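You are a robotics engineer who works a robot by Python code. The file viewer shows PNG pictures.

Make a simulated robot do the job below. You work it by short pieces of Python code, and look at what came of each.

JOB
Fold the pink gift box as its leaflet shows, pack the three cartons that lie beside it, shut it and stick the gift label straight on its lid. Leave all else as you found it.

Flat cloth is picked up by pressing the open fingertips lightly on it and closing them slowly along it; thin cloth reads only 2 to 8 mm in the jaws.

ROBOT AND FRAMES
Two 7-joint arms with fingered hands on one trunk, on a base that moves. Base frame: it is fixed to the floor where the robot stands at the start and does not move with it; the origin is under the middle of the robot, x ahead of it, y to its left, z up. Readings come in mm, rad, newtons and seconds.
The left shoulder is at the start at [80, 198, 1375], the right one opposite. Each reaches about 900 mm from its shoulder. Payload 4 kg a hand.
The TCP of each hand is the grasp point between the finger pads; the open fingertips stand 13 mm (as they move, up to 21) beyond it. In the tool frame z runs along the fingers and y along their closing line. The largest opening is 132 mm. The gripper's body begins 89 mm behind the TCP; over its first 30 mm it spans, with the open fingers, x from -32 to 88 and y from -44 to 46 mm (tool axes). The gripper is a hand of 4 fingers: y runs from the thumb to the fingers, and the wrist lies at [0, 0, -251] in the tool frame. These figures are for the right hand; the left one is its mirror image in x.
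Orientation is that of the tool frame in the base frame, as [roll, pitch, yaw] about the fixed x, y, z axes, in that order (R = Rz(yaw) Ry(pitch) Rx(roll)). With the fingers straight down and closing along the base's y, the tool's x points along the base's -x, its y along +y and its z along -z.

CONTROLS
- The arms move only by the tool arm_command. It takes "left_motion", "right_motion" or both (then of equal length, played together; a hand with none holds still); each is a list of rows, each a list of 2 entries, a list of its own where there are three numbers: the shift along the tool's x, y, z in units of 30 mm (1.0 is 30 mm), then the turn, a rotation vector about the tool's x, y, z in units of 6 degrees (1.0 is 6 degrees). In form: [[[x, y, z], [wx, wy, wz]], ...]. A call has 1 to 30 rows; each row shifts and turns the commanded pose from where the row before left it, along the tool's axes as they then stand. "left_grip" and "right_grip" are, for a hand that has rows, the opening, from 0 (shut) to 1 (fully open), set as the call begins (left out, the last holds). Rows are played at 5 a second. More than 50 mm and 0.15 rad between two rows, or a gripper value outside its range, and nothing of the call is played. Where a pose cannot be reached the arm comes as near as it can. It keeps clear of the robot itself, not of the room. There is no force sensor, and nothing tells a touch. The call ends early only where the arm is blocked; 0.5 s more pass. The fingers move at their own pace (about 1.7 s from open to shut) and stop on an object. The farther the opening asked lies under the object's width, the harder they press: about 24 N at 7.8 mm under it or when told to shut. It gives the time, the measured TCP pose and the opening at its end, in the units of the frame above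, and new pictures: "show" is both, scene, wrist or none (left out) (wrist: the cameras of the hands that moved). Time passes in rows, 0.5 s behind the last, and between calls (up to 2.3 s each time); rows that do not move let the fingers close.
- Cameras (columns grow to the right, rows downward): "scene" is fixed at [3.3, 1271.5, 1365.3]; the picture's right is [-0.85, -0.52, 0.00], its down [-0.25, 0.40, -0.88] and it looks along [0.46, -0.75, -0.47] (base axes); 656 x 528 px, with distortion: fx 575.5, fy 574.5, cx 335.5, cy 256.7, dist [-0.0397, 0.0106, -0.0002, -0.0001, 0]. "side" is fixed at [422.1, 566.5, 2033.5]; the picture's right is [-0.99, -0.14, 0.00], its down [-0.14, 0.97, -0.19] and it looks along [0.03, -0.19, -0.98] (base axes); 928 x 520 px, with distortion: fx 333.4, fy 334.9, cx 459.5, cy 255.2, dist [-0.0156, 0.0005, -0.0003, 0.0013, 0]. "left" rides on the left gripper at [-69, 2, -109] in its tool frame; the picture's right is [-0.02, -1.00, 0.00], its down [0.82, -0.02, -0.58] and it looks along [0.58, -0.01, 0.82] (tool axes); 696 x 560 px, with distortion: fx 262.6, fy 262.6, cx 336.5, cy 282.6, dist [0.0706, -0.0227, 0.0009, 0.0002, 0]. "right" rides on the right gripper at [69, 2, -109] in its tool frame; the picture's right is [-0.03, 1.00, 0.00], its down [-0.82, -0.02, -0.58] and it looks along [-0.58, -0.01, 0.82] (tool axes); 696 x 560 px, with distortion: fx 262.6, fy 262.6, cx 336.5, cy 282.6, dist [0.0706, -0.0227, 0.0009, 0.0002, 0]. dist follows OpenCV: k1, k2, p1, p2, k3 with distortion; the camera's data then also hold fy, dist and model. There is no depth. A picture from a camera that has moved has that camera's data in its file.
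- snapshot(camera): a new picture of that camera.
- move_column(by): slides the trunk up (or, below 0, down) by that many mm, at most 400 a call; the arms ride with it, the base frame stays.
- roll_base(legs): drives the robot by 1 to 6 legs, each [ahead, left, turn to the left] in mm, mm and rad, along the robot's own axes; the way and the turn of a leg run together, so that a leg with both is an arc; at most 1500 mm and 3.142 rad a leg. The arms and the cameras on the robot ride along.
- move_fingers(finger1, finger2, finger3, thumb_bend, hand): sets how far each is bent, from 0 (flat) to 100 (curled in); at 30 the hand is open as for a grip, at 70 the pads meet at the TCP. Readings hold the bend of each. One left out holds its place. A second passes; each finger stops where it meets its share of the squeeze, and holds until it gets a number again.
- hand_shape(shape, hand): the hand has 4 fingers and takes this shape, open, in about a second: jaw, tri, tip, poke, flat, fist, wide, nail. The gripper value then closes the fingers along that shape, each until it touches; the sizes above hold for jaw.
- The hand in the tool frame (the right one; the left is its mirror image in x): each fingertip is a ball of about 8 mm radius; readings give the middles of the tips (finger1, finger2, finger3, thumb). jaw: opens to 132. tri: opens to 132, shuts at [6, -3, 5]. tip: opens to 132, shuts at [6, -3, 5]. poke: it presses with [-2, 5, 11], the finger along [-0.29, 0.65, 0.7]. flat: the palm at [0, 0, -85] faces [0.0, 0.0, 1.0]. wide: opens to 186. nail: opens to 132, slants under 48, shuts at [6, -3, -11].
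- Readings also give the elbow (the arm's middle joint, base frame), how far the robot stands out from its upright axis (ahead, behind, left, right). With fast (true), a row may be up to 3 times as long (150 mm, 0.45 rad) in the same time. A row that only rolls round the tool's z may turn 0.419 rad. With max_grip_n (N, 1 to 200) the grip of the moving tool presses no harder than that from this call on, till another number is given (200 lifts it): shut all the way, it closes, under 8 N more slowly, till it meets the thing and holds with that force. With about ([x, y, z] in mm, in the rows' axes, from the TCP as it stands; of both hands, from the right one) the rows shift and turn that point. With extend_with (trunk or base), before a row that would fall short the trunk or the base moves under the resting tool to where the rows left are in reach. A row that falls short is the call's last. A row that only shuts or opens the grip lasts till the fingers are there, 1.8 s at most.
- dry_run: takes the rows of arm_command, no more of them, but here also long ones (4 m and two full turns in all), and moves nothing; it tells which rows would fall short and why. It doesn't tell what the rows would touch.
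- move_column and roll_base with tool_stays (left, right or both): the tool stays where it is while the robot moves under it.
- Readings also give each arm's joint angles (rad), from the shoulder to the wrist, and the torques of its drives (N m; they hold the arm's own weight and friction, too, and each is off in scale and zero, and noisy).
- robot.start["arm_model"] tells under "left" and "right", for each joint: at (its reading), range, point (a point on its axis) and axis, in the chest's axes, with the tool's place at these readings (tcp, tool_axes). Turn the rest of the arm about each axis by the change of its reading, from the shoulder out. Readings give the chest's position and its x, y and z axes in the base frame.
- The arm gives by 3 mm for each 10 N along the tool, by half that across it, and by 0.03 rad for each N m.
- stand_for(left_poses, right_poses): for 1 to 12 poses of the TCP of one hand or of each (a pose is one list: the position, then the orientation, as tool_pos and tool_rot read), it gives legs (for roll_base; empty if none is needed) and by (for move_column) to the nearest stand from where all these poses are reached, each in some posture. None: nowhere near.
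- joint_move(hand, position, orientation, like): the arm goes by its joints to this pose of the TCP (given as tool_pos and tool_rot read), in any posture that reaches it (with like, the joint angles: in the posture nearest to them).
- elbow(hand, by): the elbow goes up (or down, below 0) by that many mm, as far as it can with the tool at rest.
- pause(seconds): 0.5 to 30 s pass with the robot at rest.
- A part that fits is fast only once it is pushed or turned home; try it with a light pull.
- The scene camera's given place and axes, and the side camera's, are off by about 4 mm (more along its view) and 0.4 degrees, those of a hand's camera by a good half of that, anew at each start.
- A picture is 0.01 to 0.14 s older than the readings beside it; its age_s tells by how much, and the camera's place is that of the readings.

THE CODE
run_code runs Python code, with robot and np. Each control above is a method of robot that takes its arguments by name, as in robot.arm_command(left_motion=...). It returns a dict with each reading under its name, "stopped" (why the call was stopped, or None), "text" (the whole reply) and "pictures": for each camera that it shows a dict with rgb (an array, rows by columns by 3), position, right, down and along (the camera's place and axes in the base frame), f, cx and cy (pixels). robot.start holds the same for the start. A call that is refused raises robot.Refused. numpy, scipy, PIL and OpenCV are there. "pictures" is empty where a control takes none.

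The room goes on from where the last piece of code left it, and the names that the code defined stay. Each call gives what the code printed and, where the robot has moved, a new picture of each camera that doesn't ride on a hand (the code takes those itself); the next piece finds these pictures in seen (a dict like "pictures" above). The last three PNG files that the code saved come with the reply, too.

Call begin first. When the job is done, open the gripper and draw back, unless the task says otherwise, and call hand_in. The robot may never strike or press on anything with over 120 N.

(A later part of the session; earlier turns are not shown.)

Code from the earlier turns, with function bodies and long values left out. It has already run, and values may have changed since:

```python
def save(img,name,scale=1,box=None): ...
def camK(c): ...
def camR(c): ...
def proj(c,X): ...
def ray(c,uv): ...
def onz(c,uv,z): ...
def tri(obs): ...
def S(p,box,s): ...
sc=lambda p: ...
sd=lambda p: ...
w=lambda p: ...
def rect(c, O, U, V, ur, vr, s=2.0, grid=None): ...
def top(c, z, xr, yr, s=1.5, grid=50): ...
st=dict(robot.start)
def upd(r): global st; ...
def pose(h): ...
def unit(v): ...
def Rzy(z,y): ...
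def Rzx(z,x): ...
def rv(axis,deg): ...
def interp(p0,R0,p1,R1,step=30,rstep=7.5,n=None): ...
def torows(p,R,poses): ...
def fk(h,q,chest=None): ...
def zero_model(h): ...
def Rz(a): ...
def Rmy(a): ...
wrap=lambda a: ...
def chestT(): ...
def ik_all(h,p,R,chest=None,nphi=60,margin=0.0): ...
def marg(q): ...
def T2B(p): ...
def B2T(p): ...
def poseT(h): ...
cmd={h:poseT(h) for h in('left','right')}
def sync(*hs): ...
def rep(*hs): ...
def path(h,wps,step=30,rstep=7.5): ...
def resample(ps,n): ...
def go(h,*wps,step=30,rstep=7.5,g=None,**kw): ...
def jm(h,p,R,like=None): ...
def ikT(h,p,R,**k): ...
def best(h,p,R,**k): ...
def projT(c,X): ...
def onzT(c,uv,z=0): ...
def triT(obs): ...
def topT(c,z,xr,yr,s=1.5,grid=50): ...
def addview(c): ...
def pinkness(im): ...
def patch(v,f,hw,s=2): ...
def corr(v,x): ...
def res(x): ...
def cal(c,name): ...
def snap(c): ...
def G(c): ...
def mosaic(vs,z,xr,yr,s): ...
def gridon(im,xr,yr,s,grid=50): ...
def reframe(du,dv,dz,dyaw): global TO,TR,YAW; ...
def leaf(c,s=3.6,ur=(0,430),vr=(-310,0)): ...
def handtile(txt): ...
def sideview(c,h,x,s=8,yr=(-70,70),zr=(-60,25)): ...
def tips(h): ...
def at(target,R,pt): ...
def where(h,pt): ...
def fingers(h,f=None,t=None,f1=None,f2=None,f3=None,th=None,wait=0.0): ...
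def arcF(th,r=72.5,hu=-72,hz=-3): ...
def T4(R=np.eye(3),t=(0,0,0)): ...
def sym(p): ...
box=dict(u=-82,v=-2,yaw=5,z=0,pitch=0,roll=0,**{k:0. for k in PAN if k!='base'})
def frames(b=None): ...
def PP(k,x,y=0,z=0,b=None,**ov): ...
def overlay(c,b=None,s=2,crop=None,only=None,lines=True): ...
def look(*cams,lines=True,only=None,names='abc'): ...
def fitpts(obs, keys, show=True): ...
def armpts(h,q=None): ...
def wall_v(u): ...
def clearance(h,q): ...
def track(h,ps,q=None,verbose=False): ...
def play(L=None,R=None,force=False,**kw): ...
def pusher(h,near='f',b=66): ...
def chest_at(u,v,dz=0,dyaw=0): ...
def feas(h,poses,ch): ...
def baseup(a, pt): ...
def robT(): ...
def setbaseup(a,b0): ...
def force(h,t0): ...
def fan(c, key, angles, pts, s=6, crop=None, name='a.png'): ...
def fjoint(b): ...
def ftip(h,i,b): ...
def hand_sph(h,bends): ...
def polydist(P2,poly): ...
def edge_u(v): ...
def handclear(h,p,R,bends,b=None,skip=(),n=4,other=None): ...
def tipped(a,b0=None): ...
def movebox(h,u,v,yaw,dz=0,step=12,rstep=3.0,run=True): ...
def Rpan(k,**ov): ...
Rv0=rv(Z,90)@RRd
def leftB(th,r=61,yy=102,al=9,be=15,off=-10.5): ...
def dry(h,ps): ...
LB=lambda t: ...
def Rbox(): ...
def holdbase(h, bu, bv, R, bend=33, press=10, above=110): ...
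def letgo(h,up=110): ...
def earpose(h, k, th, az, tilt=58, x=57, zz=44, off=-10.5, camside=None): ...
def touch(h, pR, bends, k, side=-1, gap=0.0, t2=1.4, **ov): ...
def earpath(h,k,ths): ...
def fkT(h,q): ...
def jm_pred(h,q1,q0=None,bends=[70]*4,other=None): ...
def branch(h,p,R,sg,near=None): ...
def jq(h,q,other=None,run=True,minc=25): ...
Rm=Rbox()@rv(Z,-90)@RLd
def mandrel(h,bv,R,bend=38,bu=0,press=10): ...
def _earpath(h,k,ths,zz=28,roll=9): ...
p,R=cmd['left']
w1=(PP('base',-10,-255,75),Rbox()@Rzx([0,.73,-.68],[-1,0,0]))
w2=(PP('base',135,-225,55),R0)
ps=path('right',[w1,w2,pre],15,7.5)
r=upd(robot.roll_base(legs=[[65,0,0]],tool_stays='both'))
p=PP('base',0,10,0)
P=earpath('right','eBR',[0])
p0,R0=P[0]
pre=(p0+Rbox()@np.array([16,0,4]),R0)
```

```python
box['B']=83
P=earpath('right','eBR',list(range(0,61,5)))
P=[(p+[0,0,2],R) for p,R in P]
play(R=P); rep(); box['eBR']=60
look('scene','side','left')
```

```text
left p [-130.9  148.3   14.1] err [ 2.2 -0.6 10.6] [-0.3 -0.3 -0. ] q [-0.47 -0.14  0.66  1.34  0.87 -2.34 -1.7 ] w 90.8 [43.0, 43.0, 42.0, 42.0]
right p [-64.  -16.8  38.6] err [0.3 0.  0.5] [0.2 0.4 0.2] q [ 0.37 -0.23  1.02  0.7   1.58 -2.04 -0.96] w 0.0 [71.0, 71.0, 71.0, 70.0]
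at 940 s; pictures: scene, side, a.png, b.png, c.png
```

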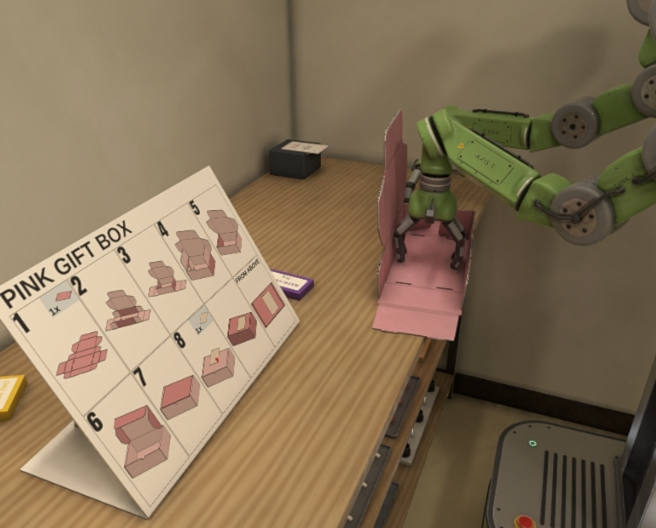

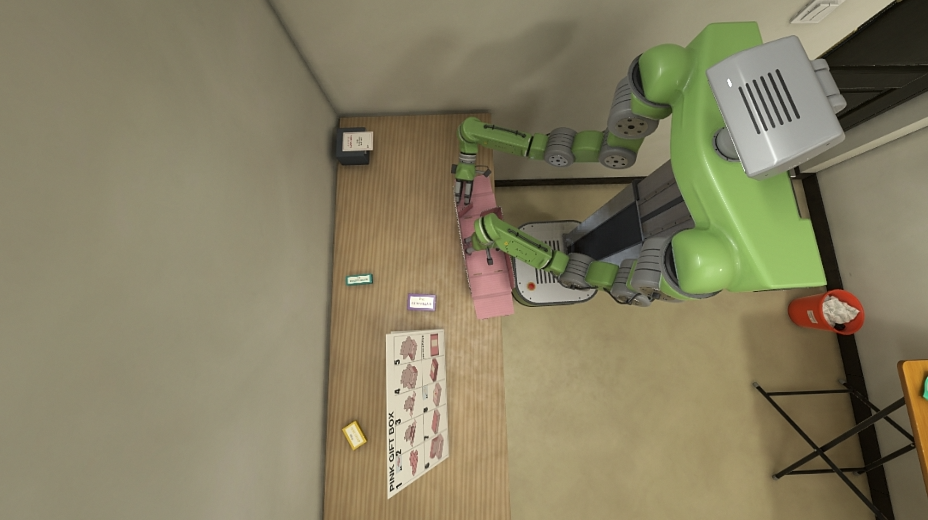

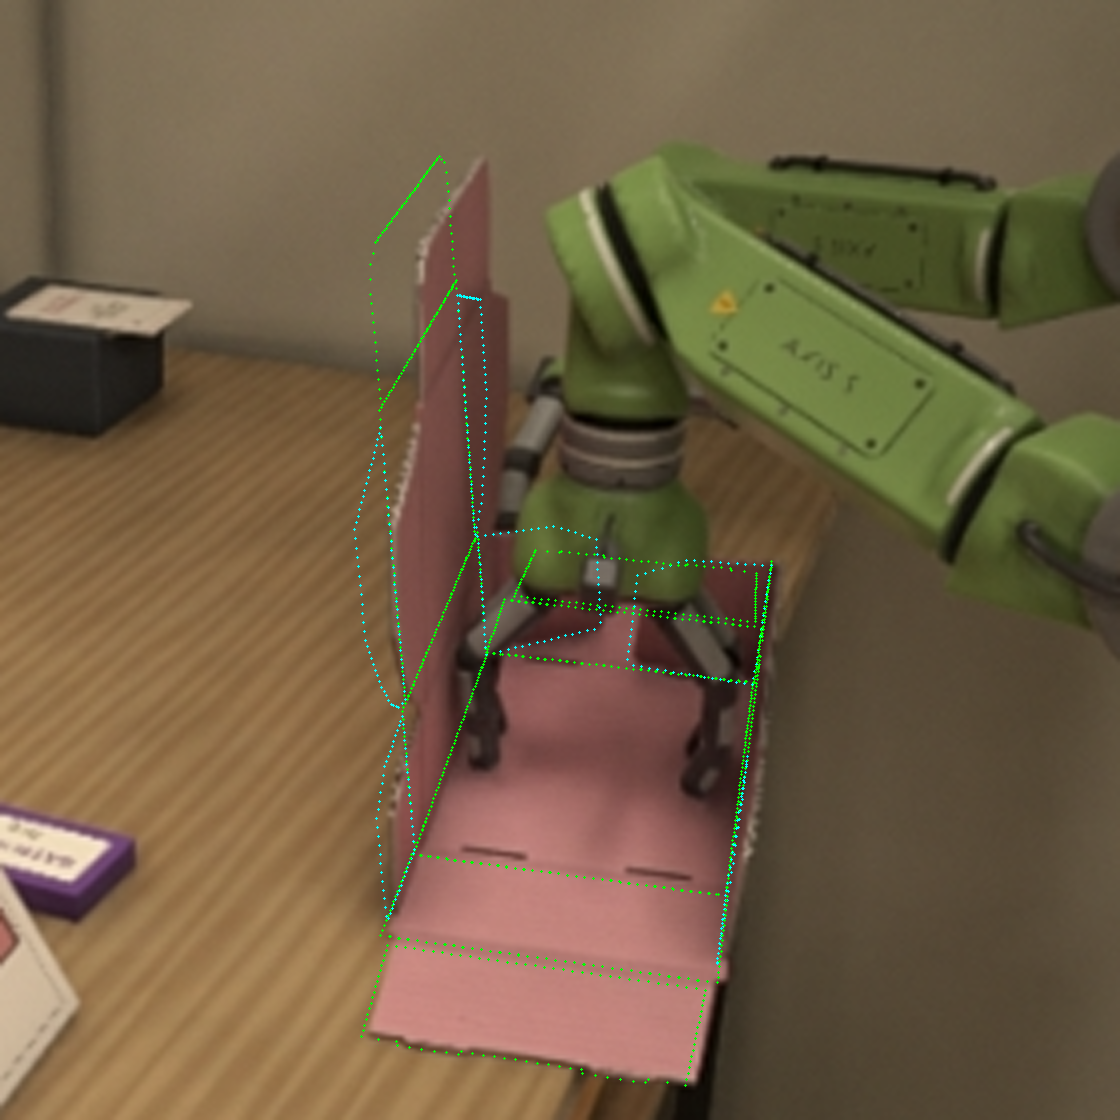

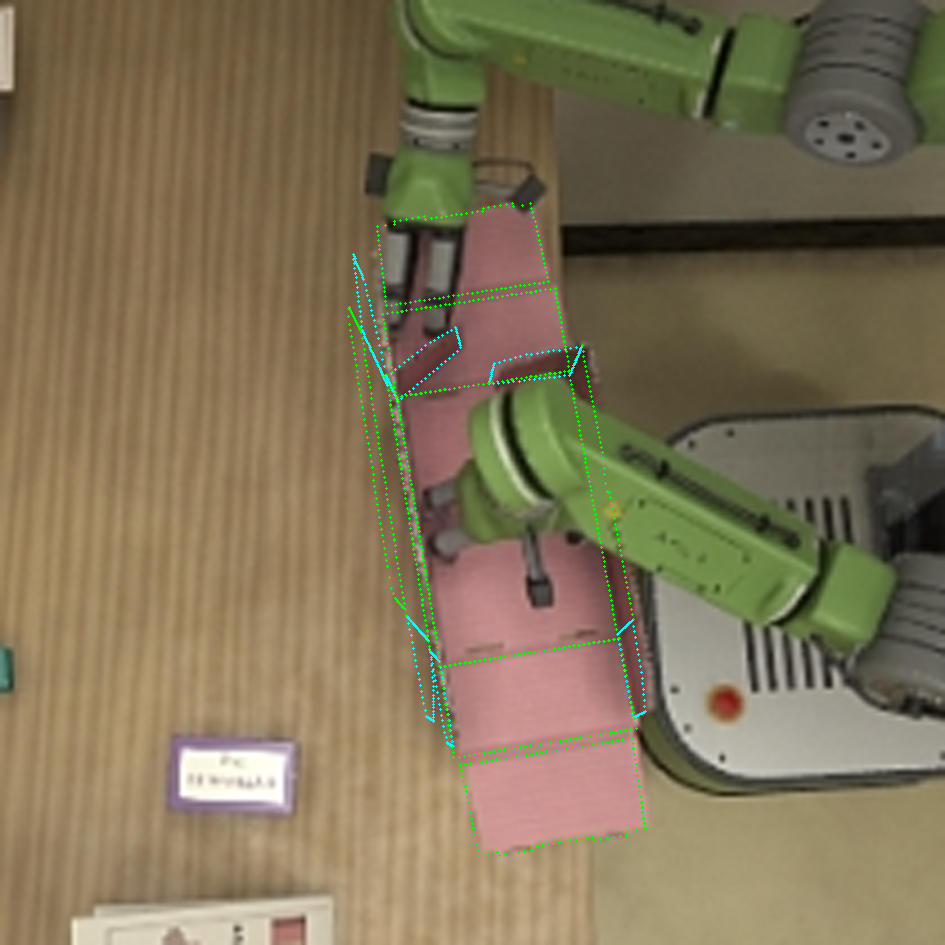

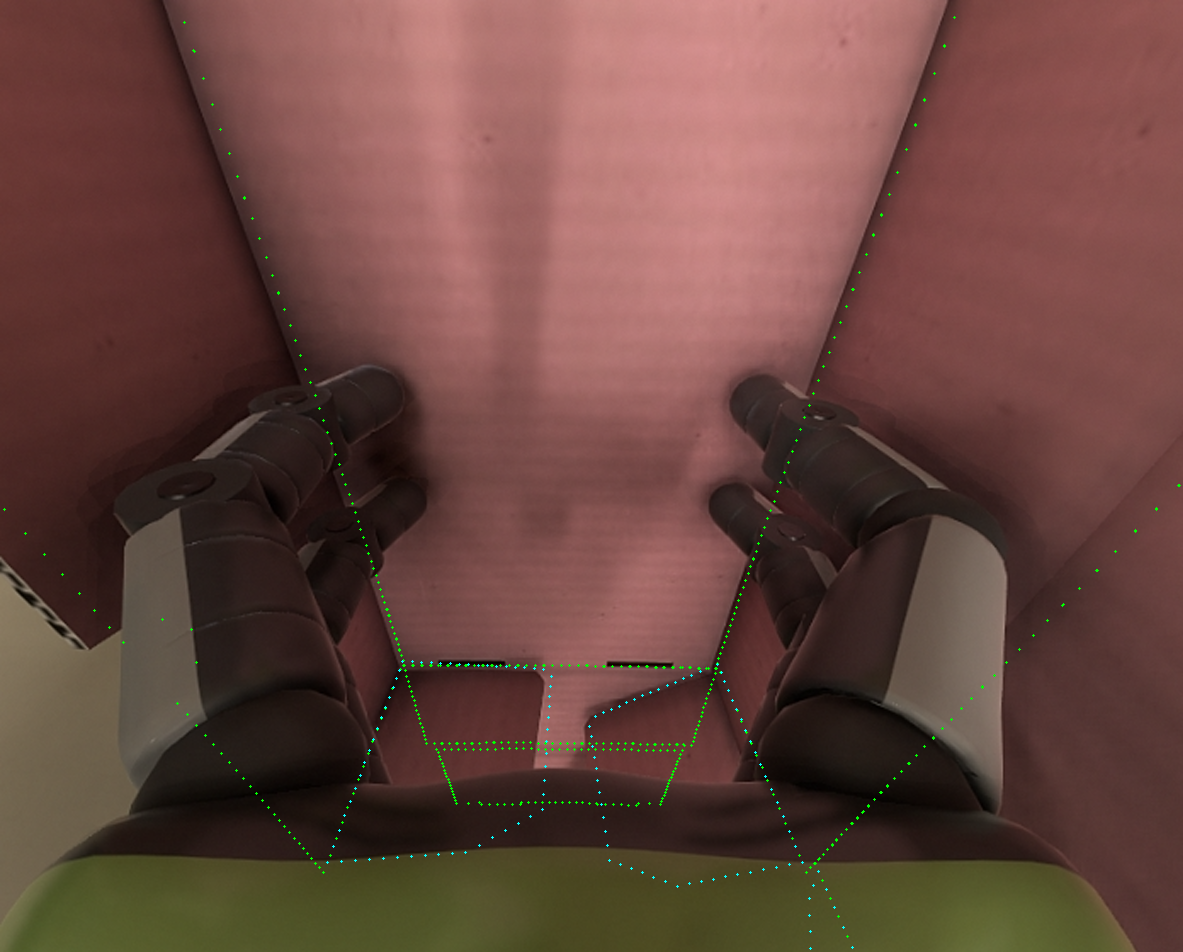

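```python
box['B']=87; box['u']=-133.5
P=earpath('right','eBR',list(range(65,121,5))+[123])
print(handclear('right',*P[-1],[70]*4,b=dict(box,eBR=123),other=(*poseT('left'),[43]*4),n=4))
play(R=[(p+[0,0,2],R) for p,R in P]); rep(); box['eBR']=123
c=snap('left'); a=fan(c,'eBR',[105,110,115,120,125,130],[('eBR',66,1.5),('eBR',70,30)],s=6,name='b.png')
upd(robot.pause(seconds=25))
P=earpath('right','eBR',[115,105,95,85,75]); play(R=[(p+[0,0,2],R) for p,R in P]); rep()
box['eBR']=90
c=snap('left'); fan(c,'eBR',[80,85,90,95,100],[('eBR',66,1.5),('eBR',70,30)],s=6,name='c.png')
look('left')
```

```text
[(-3, 'eFR', 'f3l1'), (-1, 'eBR', 'tip0'), (12, 'base', 'f3l2'), (12, 'oR', 'f2l2')]
left p [-130.9  148.2   14.1] err [ 2.1 -0.7 10.6] [-0.3 -0.3  0.1] q [-0.47 -0.14  0.66  1.34  0.87 -2.34 -1.7 ] w 90.5 [43.0, 43.0, 42.0, 42.0]
right p [-90.4  35.2  37.1] err [-0.2 -0.6  1.2] [-0.   0.   0.1] q [ 0.24 -0.67  1.09  1.11  1.36 -1.57 -0.95] w 0.0 [71.0, 71.0, 71.0, 70.0]
left p [-130.8  148.2   14. ] err [ 2.2 -0.7 10.5] [-0.3 -0.3  0.1] q [-0.47 -0.14  0.66  1.34  0.87 -2.34 -1.7 ] w 90.5 [43.0, 43.0, 42.0, 42.0]
right p [-78.5  -7.2  35.6] err [ 0.5 -0.  -0.1] [ 0.1  0.1 -0. ] q [ 0.36 -0.38  1.05  0.84  1.54 -1.95 -1.  ] w 0.0 [71.0, 71.0, 71.0, 70.0]
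at 969 s; pictures: scene, side, b.png, c.png, a.png
```

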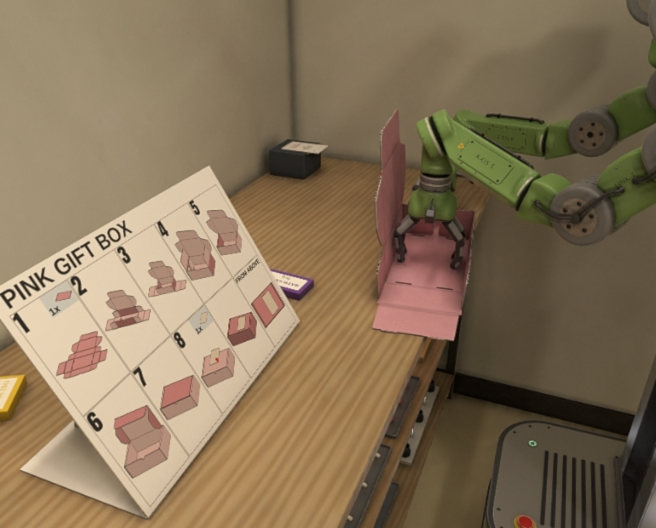

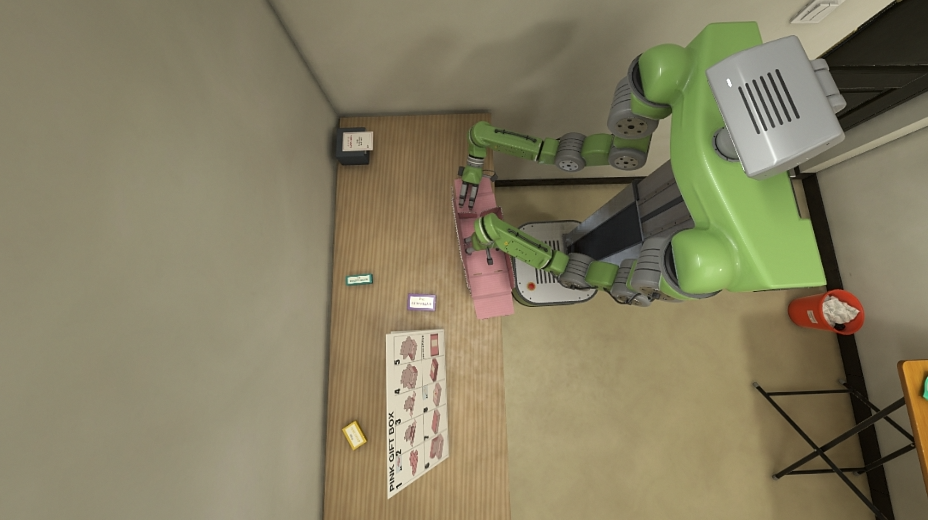

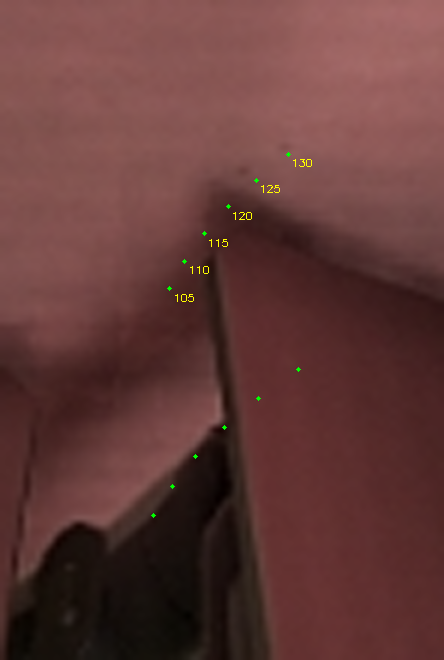

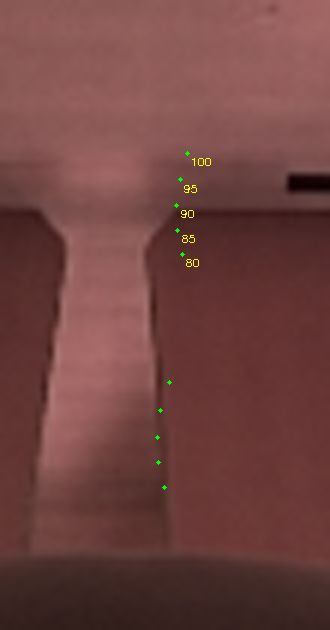

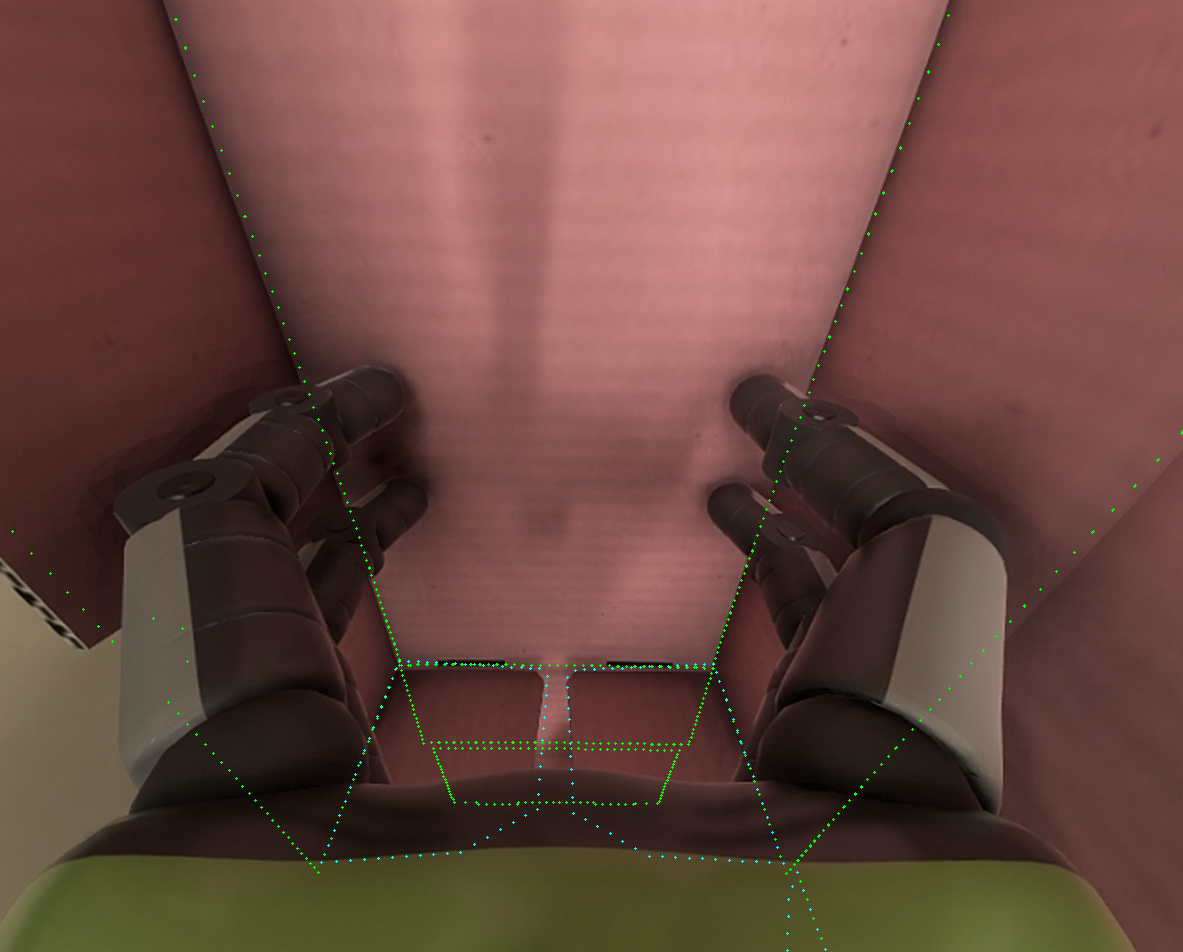

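```python
box.update(eFR=89,eBR=90,B=85.5,F=87)
ths=[0,10,20,30,45,60,75,90,105,115,124]
RmR=Rbox()@Rv0
pmR=PP('base',0,-10,13.3)
for k in ('eFL','eBL'):
    for t,pR in zip(ths,earpath('left',k,ths)):
        b=dict(box); b[k]=t; 
        if k=='eBL': b['eFL']=90
        print(k,t,pR[0].round(),handclear('left',*pR,[70]*4,b=b,other=(pmR,RmR,[40]*4),n=3))
for u in (-561,-600,-630):
  for dz in (0,-60):
    ch=chest_at(u,134,dz)
    print(u,dz,feas('left',earpath('left','eFL',[0,45,90,124])+earpath('left','eBL',[0,45,90,124]),ch),feas('right',[(pmR,RmR),(pmR+[0,0,110],RmR)],ch))
print(robT())
```

```text
eFL 0 [-254.  297.   31.] [(-1, 'eFL', 'f1l2'), (17, 'oL', 'f2l2'), (19, 'iL', 'f2l2')]
eFL 10 [-245.  300.   31.] [(-1, 'eFL', 'f1l2'), (15, 'iL', 'f2l2'), (15, 'oL', 'f2l2')]
eFL 20 [-236.  302.   32.] [(-1, 'eFL', 'f1l2'), (15, 'sL', 'f2l2'), (16, 'iL', 'f2l2')]
eFL 30 [-227.  301.   32.] [(-1, 'eFL', 'f1l2'), (16, 'oL', 'f2l2'), (16, 'sL', 'f2l2')]
eFL 45 [-214.  299.   33.] [(-1, 'eFL', 'f1l2'), (13, 'oL', 'f3l2'), (14, 'iL', 'f3l2')]
eFL 60 [-202.  294.   34.] [(-1, 'eFL', 'f1l2'), (15, 'oL', 'f3l2'), (15, 'sL', 'f3l2')]
eFL 75 [-191.  286.   34.] [(-1, 'eFL', 'f1l2'), (16, 'oL', 'f3l2'), (18, 'sL', 'f3l1')]
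eFL 90 [-182.  275.   35.] [(-1, 'eFL', 'f1l2'), (17, 'oL', 'f3l2'), (19, 'table', 'f2l2')]
eFL 105 [-177.  262.   35.] [(-1, 'eFL', 'f1l2'), (17, 'oL', 'f3l2'), (18, 'base', 'tip2')]
eFL 115 [-175.  253.   35.] [(-1, 'eFL', 'f1l2'), (17, 'F', 'f0l2'), (18, 'base', 'f2l2')]
eFL 124 [-175.  245.   35.] [(-1, 'eFL', 'f0l2'), (16, 'F', 'f0l2'), (18, 'base', 'f2l2')]
eBL 0 [-46. 322.  30.] [(-1, 'eBL', 'f3l2'), (11, 'table', 'f2l2'), (15, 'oL', 'f3l2')]
eBL 10 [-57. 323.  31.] [(-1, 'eBL', 'f3l2'), (11, 'table', 'f2l2'), (13, 'oL', 'f3l2')]
eBL 20 [-67. 322.  32.] [(-1, 'eBL', 'f0l2'), (11, 'table', 'f2l2'), (13, 'oL', 'f3l2')]
eBL 30 [-76. 319.  33.] [(-1, 'eBL', 'f0l2'), (11, 'table', 'f2l2'), (13, 'oL', 'f2l2')]
eBL 45 [-89. 313.  33.] [(-1, 'eBL', 'tip0'), (10, 'iL', 'f2l1'), (10, 'oL', 'f2l2')]
eBL 60 [-100.  305.   34.] [(-1, 'eBL', 'f0l2'), (11, 'oL', 'f2l2'), (12, 'iL', 'f2l1')]
eBL 75 [-109.  293.   35.] [(-1, 'eBL', 'f0l2'), (13, 'oL', 'f2l2'), (14, 'sL', 'f2l1')]
eBL 90 [-114.  280.   35.] [(-1, 'eBL', 'f0l2'), (14, 'oL', 'f3l2'), (16, 'table', 'f2l2')]
eBL 105 [-115.  266.   36.] [(-1, 'eBL', 'tip0'), (9, 'eFL', 'f3l2'), (14, 'oL', 'f3l2')]
eBL 115 [-114.  256.   36.] [(-1, 'eBL', 'tip0'), (3, 'eFL', 'f3l2'), (14, 'base', 'f3l2')]
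eBL 124 [-111.  248.   35.] [(-1, 'eBL', 'tip0'), (-1, 'eFL', 'f3l1'), (13, 'base', 'f3l2')]
-561 0 [(0.59, 309), (0.55, 121), (0.53, 127), (0.55, 129), (0.71, 110), (0.86, 101), (0.7, 103), (0.62, 103)] [(0.89, 150), (0.5, 240)]
-561 -60 [(0.38, 309), (0.43, 121), (0.37, 127), (0.38, 129), (0.67, 110), (0.74, 101), (0.77, 103), (0.71, 103)] [(0.65, 150), (0.23, 235)]
-600 0 [(0.67, 309), (0.68, 121), (0.56, 127), (0.52, 129), (0.54, 110), (0.8, 101), (0.82, 103), (0.71, 103)] [(0.87, 150), (0.52, 255)]
-600 -60 [(0.5, 309), (0.5, 121), (0.45, 127), (0.4, 129), (0.7, 110), (0.84, 101), (0.87, 103), (0.77, 103)] [(0.65, 150), (0.37, 251)]
-630 0 [(0.73, 309), (0.74, 121), (0.58, 127), (0.53, 129), (0.47, 110), (0.81, 101), (0.93, 103), (0.8, 103)] [(0.84, 150), (0.57, 260)]
-630 -60 [(0.57, 309), (0.55, 121), (0.47, 127), (0.41, 129), (0.61, 110), (0.84, 101), (0.82, 103), (0.86, 103)] [(0.77, 150), (0.38, 260)]
(array([-561.2,  134.6]), np.float64(-0.0), -61.59999999999991)
at 969 s; pictures: none, as the robot has not moved
```

```python
p,R=cmd['right']; go('right',(p+Rbox()@np.array([-15,-50,30]),R),step=15)
letgo('left',70); fingers('left',50,50)
r=upd(robot.move_column(by=60)); sync(); rep(); print(robT())
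look('left',names='c')
P=earpath('left','eFL',[0]); p0,R0=P[0]; preL=(p0+Rbox()@np.array([-16,0,3]),R0)
wa=(PP('base',-30,60,140),cmd['left'][1])
wb=(PP('base',-135,180,120),R0)
ps=path('left',[wa,wb,preL],20,7.5)
print([handclear('left',*x,[70]*4,n=1)[0] for x in ps]); print(track('left',ps))
print(dry('left',ps))
```

```text
left p [-131.4  149.8  132. ] err [0. 0. 0.] [0. 0. 0.] q [-0.48 -0.22  0.91  1.28  1.05 -2.59 -1.51] w 66.9 [50.0, 50.0, 50.0, 51.0]
right p [-87.8 -59.3 124.7] err [0. 0. 0.] [0. 0. 0.] q [ 0.5  -0.38  1.14  0.82  1.65 -2.16 -0.92] w 0.0 [71.0, 71.0, 71.0, 70.0]
(array([-561.2,  134.6]), np.float64(-0.0), -4.0)
[(43, 'lid', 'f2l1'), (51, 'lid', 'f2l1'), (59, 'lid', 'f2l1'), (64, 'F', 'tip1'), (57, 'F', 'tip0'), (52, 'F', 'tip0'), (47, 'F', 'tip0'), (44, 'F', 'tip0'), (40, 'F', 'tip3'), (39, 'F', 'tip3'), (40, 'eFL', 'tip3'), (42, 'F', 'tip2'), (43, 'F', 'tip2'), (43, 'eFL', 'tip2'), (43, 'eFL', 'tip2'), (44, 'eFL', 'tip2'), (48, 'eFL', 'tip2'), (54, 'eFL', 'tip2'), (40, 'eFL', 'tip2'), (28, 'eFL', 'tip2'), (20, 'eFL', 'tip2'), (17, 'eFL', 'f1l2'), (15, 'eFL', 'f1l2')]
({'side': 520, 'back': 517, 'table': 251, 'leaf': 325}, array([ 0.7 , -0.92,  1.04,  1.27,  1.45, -2.14, -1.42]))
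left hand would fall short: row 12, 18 (row 12: the arm would meet the robot's body; short by 8.0 mm and 0.087 rad; another posture of the arm reaches the last pose; with extend_with the robot looks for a place from which the rows are in reach)
False
at 976 s; pictures: scene, side, c.png
```

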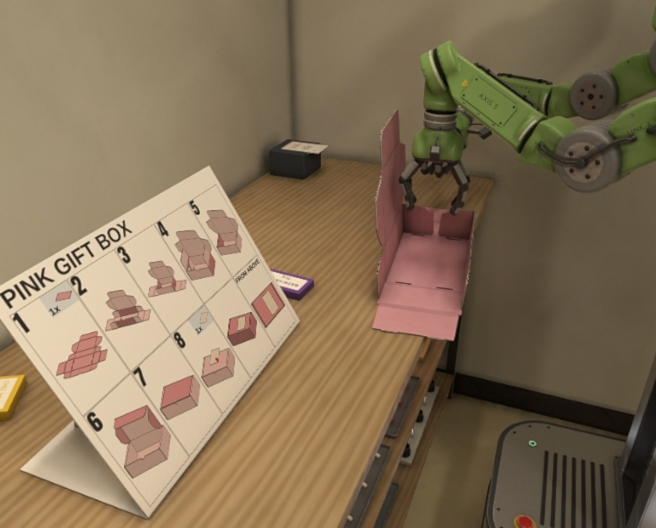

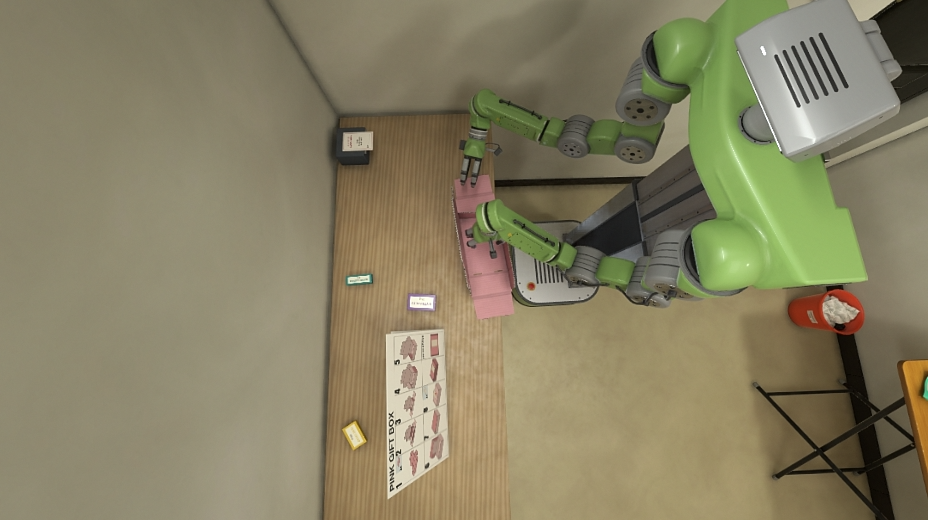

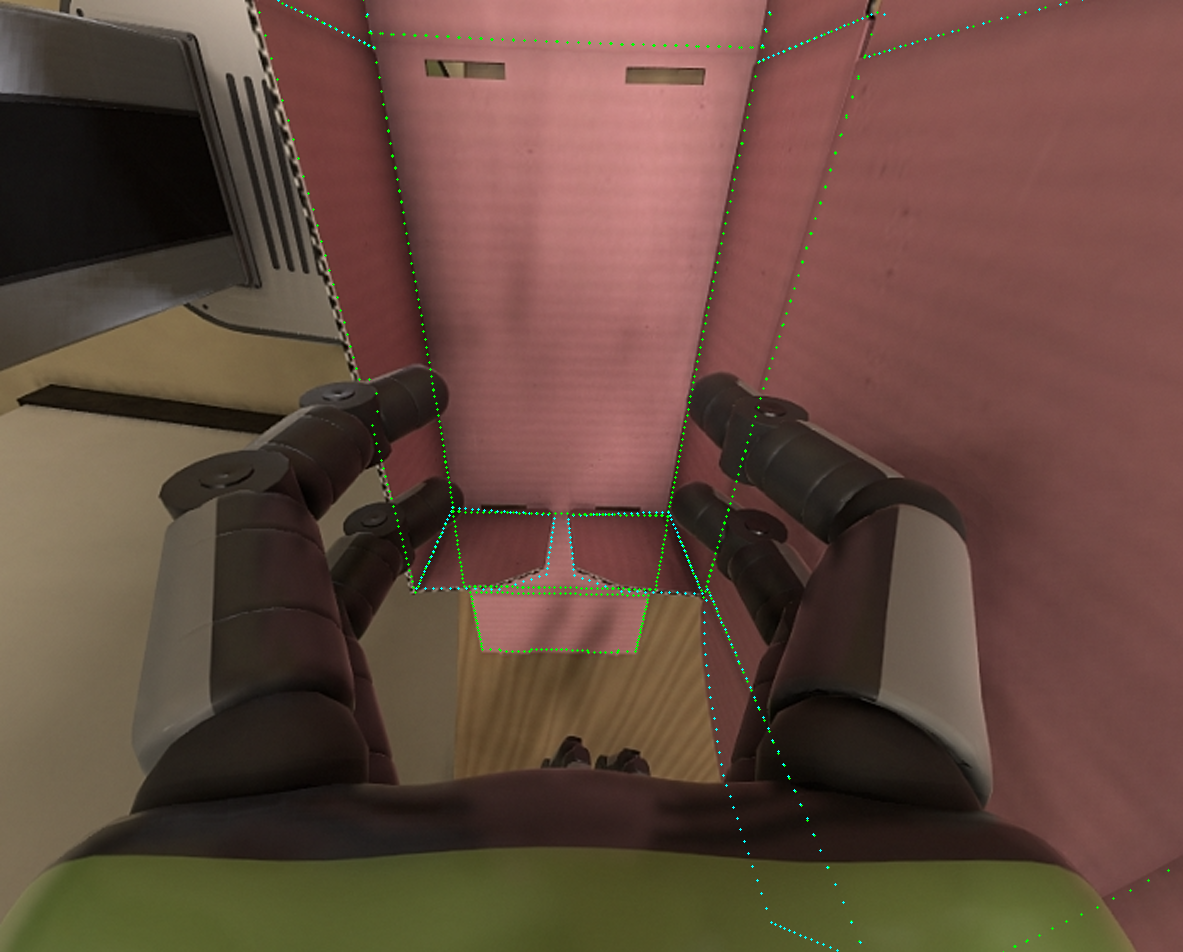

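```python
r=upd(robot.roll_base(legs=[[-85,0,0]],tool_stays='both')); print(r['stopped']); sync(); print(robT())
wa=(PP('base',-30,60,140),cmd['left'][1])
ps=path('left',[wa,wb,preL],25,7.5)
ok=dry('left',ps); print(ok,len(ps),track('left',ps))
if ok:
    play(L=ps,lg=0); rep()
    # right hand to above the box
    w1=(PP('base',-15,-110,150),RmR); w2=(PP('base',0,-10,120),RmR)
    ps=path('right',[w1,w2],25,7.5)
    print([handclear('right',*x,[70]*4,n=1,other=(*poseT('left'),[70]*4))[0] for x in ps]); print(track('right',ps)); print(dry('right',ps))
```

```text
None
(array([-649.7,  131. ]), np.float64(-0.0), -3.5)
every row is in reach
True 21 ({'side': 523, 'back': 520, 'table': 245, 'leaf': 325}, array([ 0.51, -0.63,  0.91,  1.18,  1.44, -2.03, -1.29]))
STOPPED: stopped in row 17 (left hand): the arm was blocked (arm near the robot's body); the commanded pose is now the measured one
["stopped in row 17 (left hand): the arm was blocked (arm near the robot's body); the commanded pose is now the measured one"]
left p [-271.5  291.6  123.8] err [-1.5 -4.2 89.8] [  5.2  -3.1 -10.9] q [ 0.43 -0.71  1.1   1.37  1.64 -2.41 -1.  ] w 0.3 [71.0, 71.0, 72.0, 70.0]
Traceback (most recent call last):
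  File "code99", line 7, in <module>
    play(L=ps,lg=0); rep()
    ~~~~^^^^^^^^^^^
  File "code34", line 25, in play
    return _play(L=L,R=R,**kw)
  File "code8", line 40, in play
    print(odd); rep(*seq); sync(*seq); raise RuntimeError('stopped')
                                       ^^^^^^^^^^^^^^^^^^^^^^^^^^^^^
RuntimeError: stopped
at 982 s; pictures: scene, side
```

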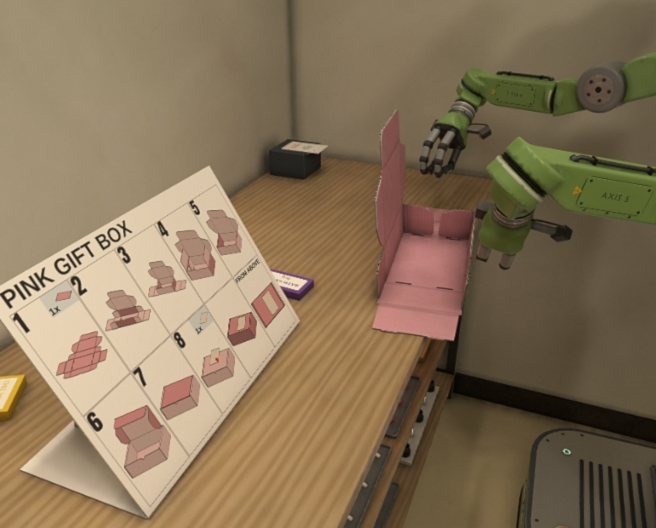

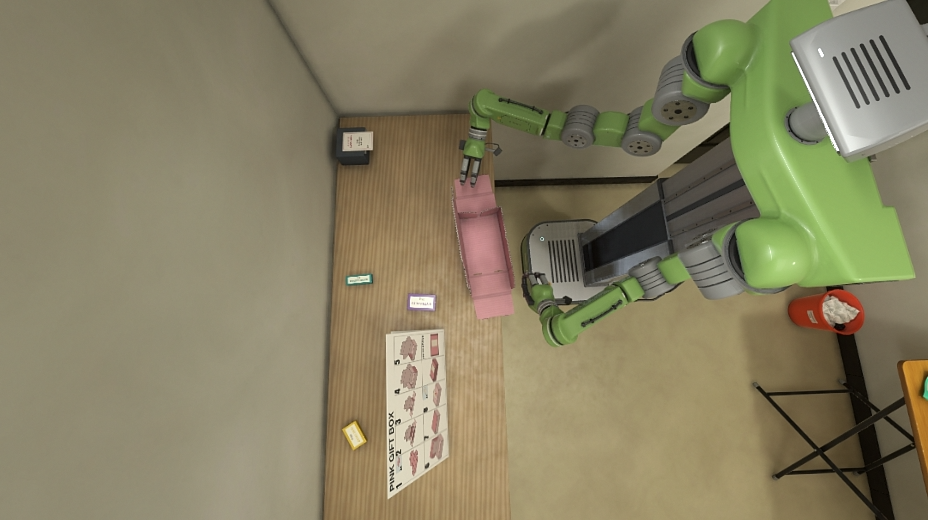

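```python
r=upd(robot.roll_base(legs=[[20,125,0]],tool_stays='both')); print(r['stopped']); sync(); print(robT()); rep()
ps=path('left',[preL],20,7.5)
print([handclear('left',*x,[70]*4,n=1)[0] for x in ps])
ok=dry('left',ps); print(ok,len(ps),track('left',ps))
w1=(PP('base',-15,-110,150),RmR); w2=(PP('base',0,-10,120),RmR)
ps2=path('right',[w1,w2],25,7.5)
print([handclear('right',*x,[70]*4,n=1,other=(*poseT('left'),[70]*4))[0] for x in ps2]); print(track('right',ps2)); print(dry('right',ps2))
```

```text
None
(array([-645.,  145.]), np.float64(0.4), -9.0)
left p [-272.1  289.5  122.8] err [0. 0. 0.] [0. 0. 0.] q [ 0.39 -0.73  1.09  1.41  1.61 -2.36 -1.  ] w 0.3 [71.0, 71.0, 72.0, 70.0]
right p [-87.5 -60.4 125.8] err [0. 0. 0.] [0. 0. 0.] q [ 0.44  0.01  0.95  0.58  1.59 -2.06 -0.98] w 0.0 [71.0, 71.0, 71.0, 70.0]
[(30, 'eFL', 'tip2'), (19, 'eFL', 'tip2'), (14, 'eFL', 'f2l2'), (14, 'eFL', 'f2l2'), (15, 'eFL', 'f1l2')]
every row is in reach
True 5 ({'side': 617, 'back': 686, 'table': 999, 'leaf': 325}, array([ 0.47, -0.54,  0.68,  1.4 ,  1.48, -2.07, -1.19]))
[(40, 'dR', 'f1l2'), (40, 'dR', 'f1l2'), (41, 'dR', 'tip1'), (44, 'dR', 'tip1'), (44, 'dR', 'tip2'), (44, 'dR', 'f2l2'), (41, 'dR', 'f2l1'), (38, 'dR', 'f2l1'), (35, 'dR', 'f2l1'), (31, 'dR', 'f2l1'), (32, 'dR', 'f2l0'), (33, 'dR', 'f2l1'), (36, 'dR', 'f2l1'), (39, 'dR', 'f2l1'), (43, 'dR', 'f2l1'), (48, 'dR', 'f2l1'), (54, 'dR', 'f3l1'), (50, 'dR', 'f3l1'), (47, 'lid', 'f2l1'), (43, 'lid', 'f2l1'), (40, 'lid', 'f2l1'), (36, 'lid', 'f2l1')]
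({'side': 117, 'back': 452, 'table': 199, 'leaf': 417}, array([-0.4 ,  0.16,  0.6 ,  1.16,  0.97, -2.49, -1.87]))
every row is in reach
True
at 983 s; pictures: scene, side
```

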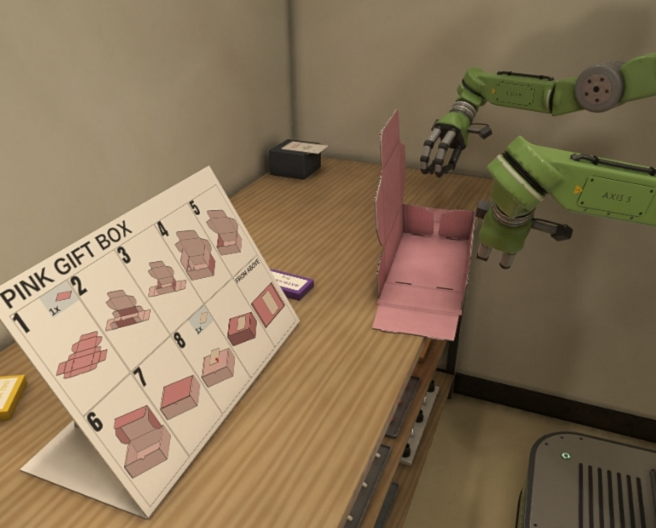

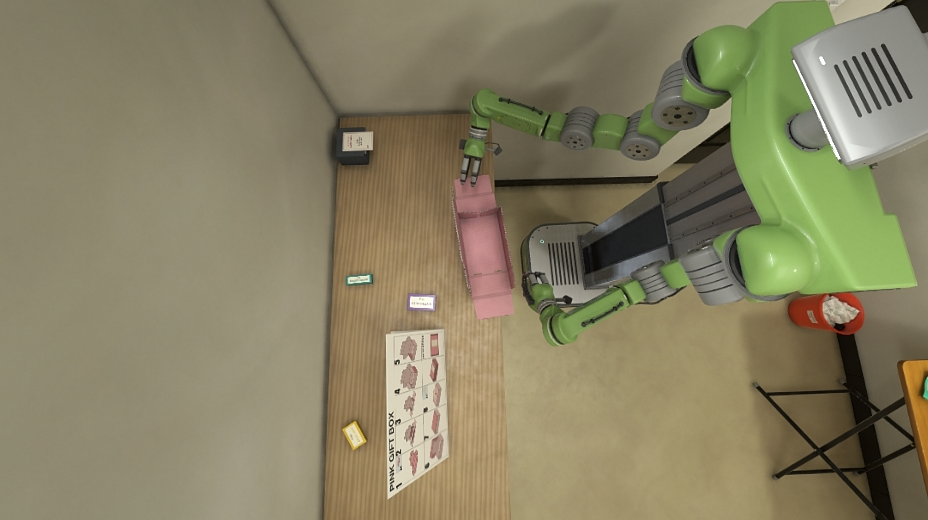

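```python
print(r['text'][:400])
play(R=ps2); rep('right')
r=upd(robot.roll_base(legs=[[10,105,0]],tool_stays='right')); print(r['stopped']); sync(); print(robT()); rep()
look('side','right')
```

```text
time_s: 983.5
left_tool_pos: [212.3, 401.3, 925.3]
left_tool_rot: [2.452, -0.169, 0.156]
left_width: 0.3
left_shape: jaw
left_bend: [71.0, 71.0, 72.0, 70.0]
left_fingertips: [[-18.2, 6.2, 6.2], [17.9, 5.7, 3.8], [18.0, -3.1, 4.2], [-17.7, -3.0, 4.2]]
left_joint angles: [0.387, -0.733, 1.086, 1.407, 1.607, -2.363, -0.998]
left_joint torques: [0.0, 3.97, 8.95, 5.33, 0.46, 0.55, 0.06]
left_elbow: [-1
right p [-133.5  130.2  120.6] err [-1.   1.1  0.6] [-0.1 -0.   0.1] q [-0.39  0.08  0.77  1.02  0.9  -2.38 -1.95] w 0.0 [71.0, 71.0, 71.0, 70.0]
None
(array([-633.2,  249.6]), np.float64(-0.0), -7.400000000000091)
left p [-263.7  394.6  121.9] err [0. 0. 0.] [0. 0. 0.] q [ 0.39 -0.74  1.09  1.39  1.6  -2.35 -1.01] w 0.3 [71.0, 71.0, 72.0, 70.0]
right p [-133.6  128.7  119.8] err [0. 0. 0.] [0. 0. 0.] q [-0.17 -0.09  0.85  1.17  0.98 -2.5  -2.09] w 0.0 [71.0, 71.0, 71.0, 70.0]
at 992 s; pictures: scene, side, a.png, b.png
```

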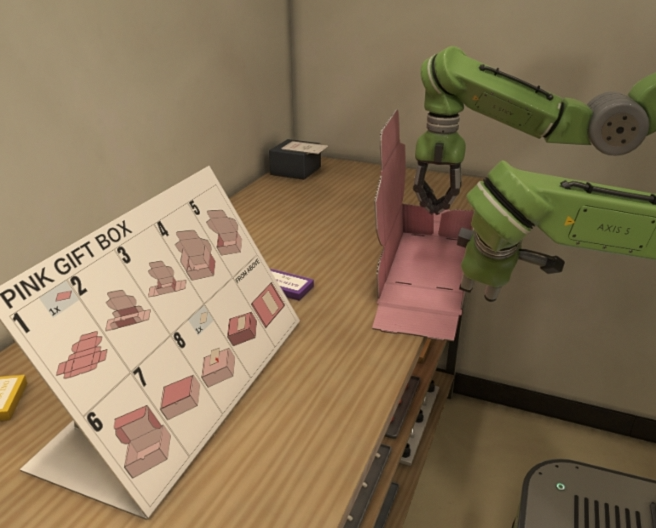

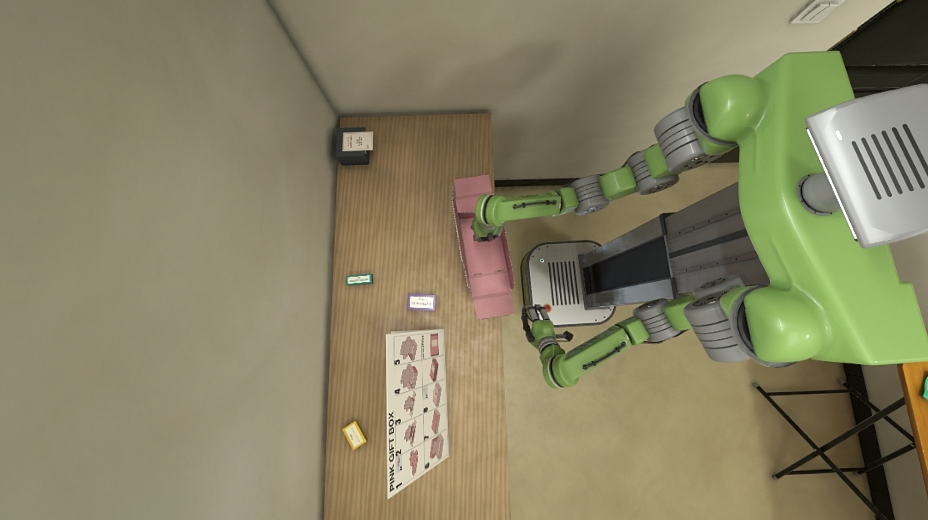

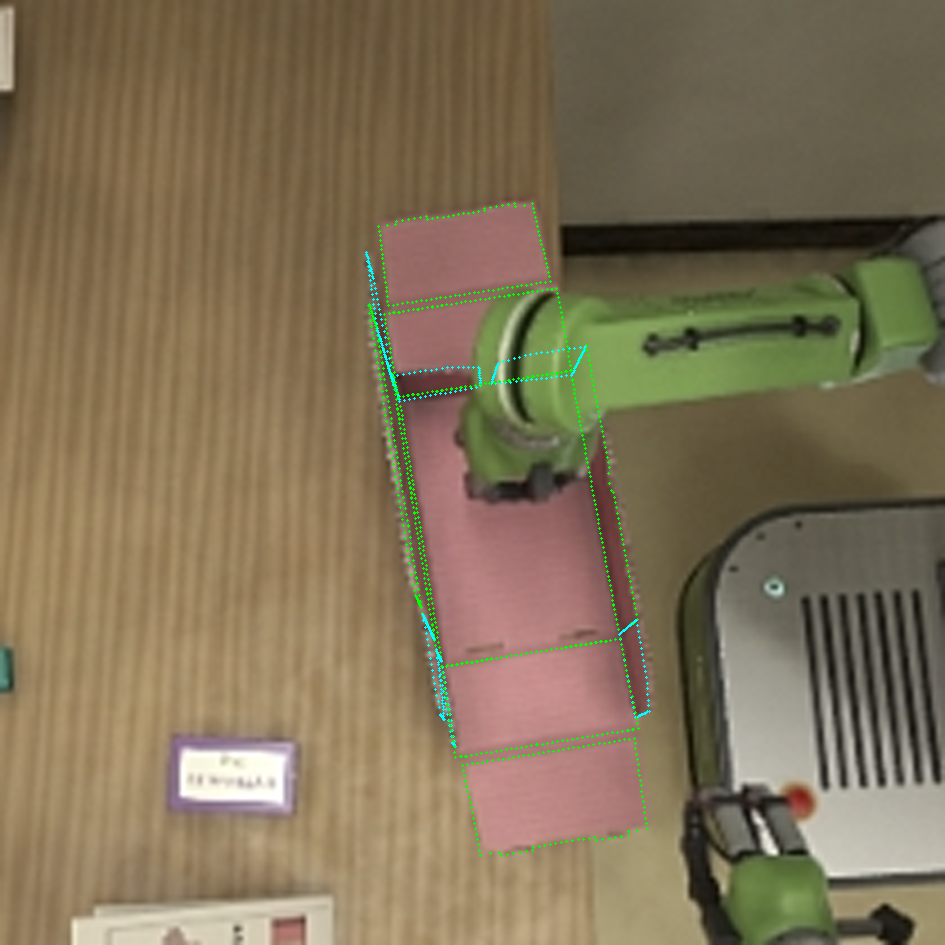

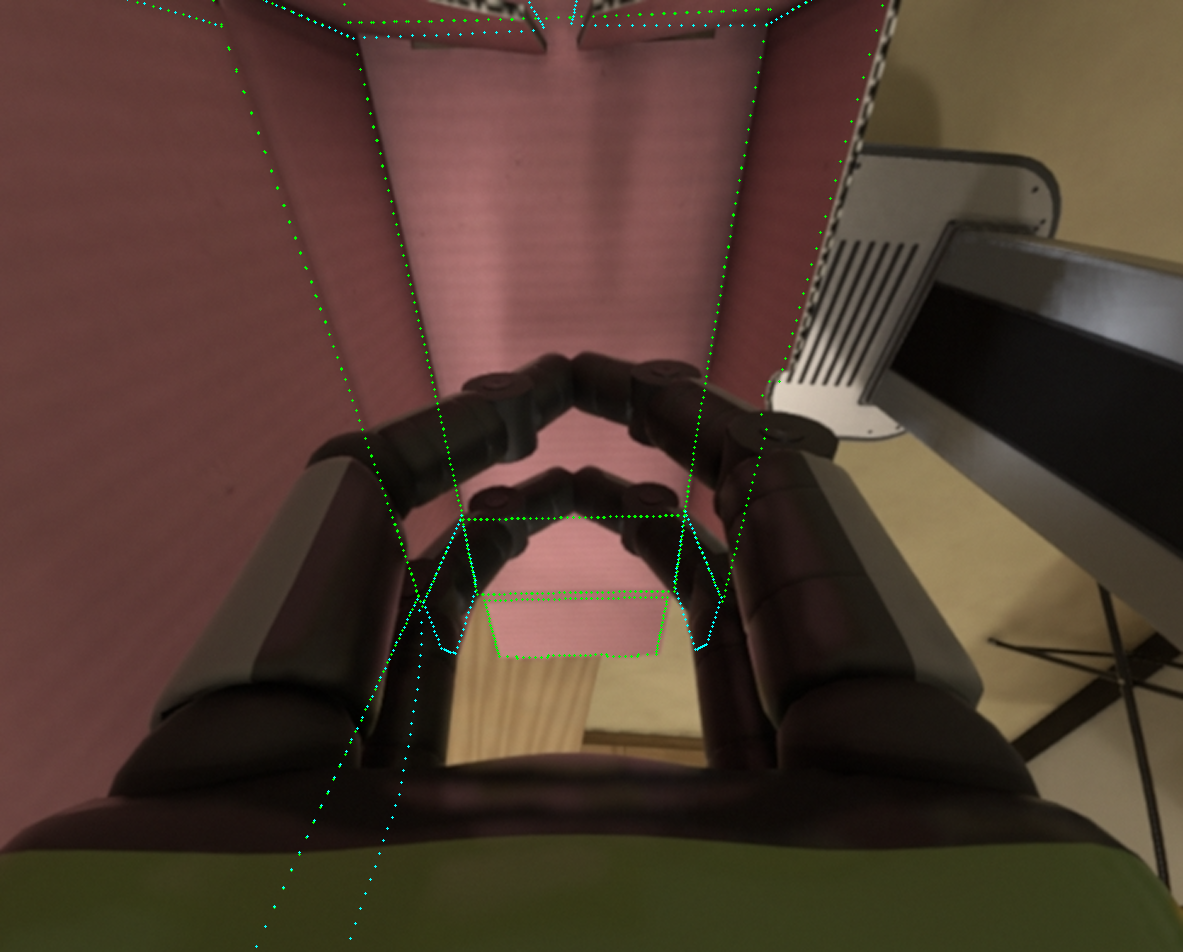

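```python
mandrel('right',-10,RmR,bend=41,bu=-2.5)
box['F']=87
P=earpath('left','eFL',list(range(0,61,5))); p0,R0=P[0]; preL=(p0+Rbox()@np.array([-16,0,3]),R0)
go('left',(preL[0]+[-8,30,30],R0),preL,step=20); rep('left')
play(L=P); rep(); box['eFL']=60
look('scene','side','right')
```

```text
right p [-133.5  130.2   13.1] err [1.5 1.4 9.6] [ 0.2 -0.   0.1] q [-0.17  0.02  0.53  1.1   0.68 -2.02 -2.4 ] w 97.6 [40.0, 41.0, 41.0, 41.0]
STOPPED: stopped in row 2 (left hand): the arm was blocked (arm near the robot's body); the commanded pose is now the measured one
["stopped in row 2 (left hand): the arm was blocked (arm near the robot's body); the commanded pose is now the measured one"]
left p [-261.5  393.6  119.2] err [ 8.4 97.8 85.2] [  4.7  -3.  -10.2] q [ 0.38 -0.74  1.09  1.38  1.57 -2.3  -1.05] w 0.3 [71.0, 71.0, 72.0, 70.0]
Traceback (most recent call last):
  File "code102", line 5, in <module>
    go('left',(preL[0]+[-8,30,30],R0),preL,step=20); rep('left')
    ~~^^^^^^^^^^^^^^^^^^^^^^^^^^^^^^^^^^^^^^^^^^^^^
  File "code8", line 45, in go
    return play(L=ps,lg=g,**kw) if h=='left' else play(R=ps,rg=g,**kw)
           ~~~~^^^^^^^^^^^^^^^^
  File "code34", line 25, in play
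    return _play(L=L,R=R,**kw)
  File "code8", line 40, in play
    print(odd); rep(*seq); sync(*seq); raise RuntimeError('stopped')
                                       ^^^^^^^^^^^^^^^^^^^^^^^^^^^^^
RuntimeError: stopped
at 1000 s; pictures: scene, side
```

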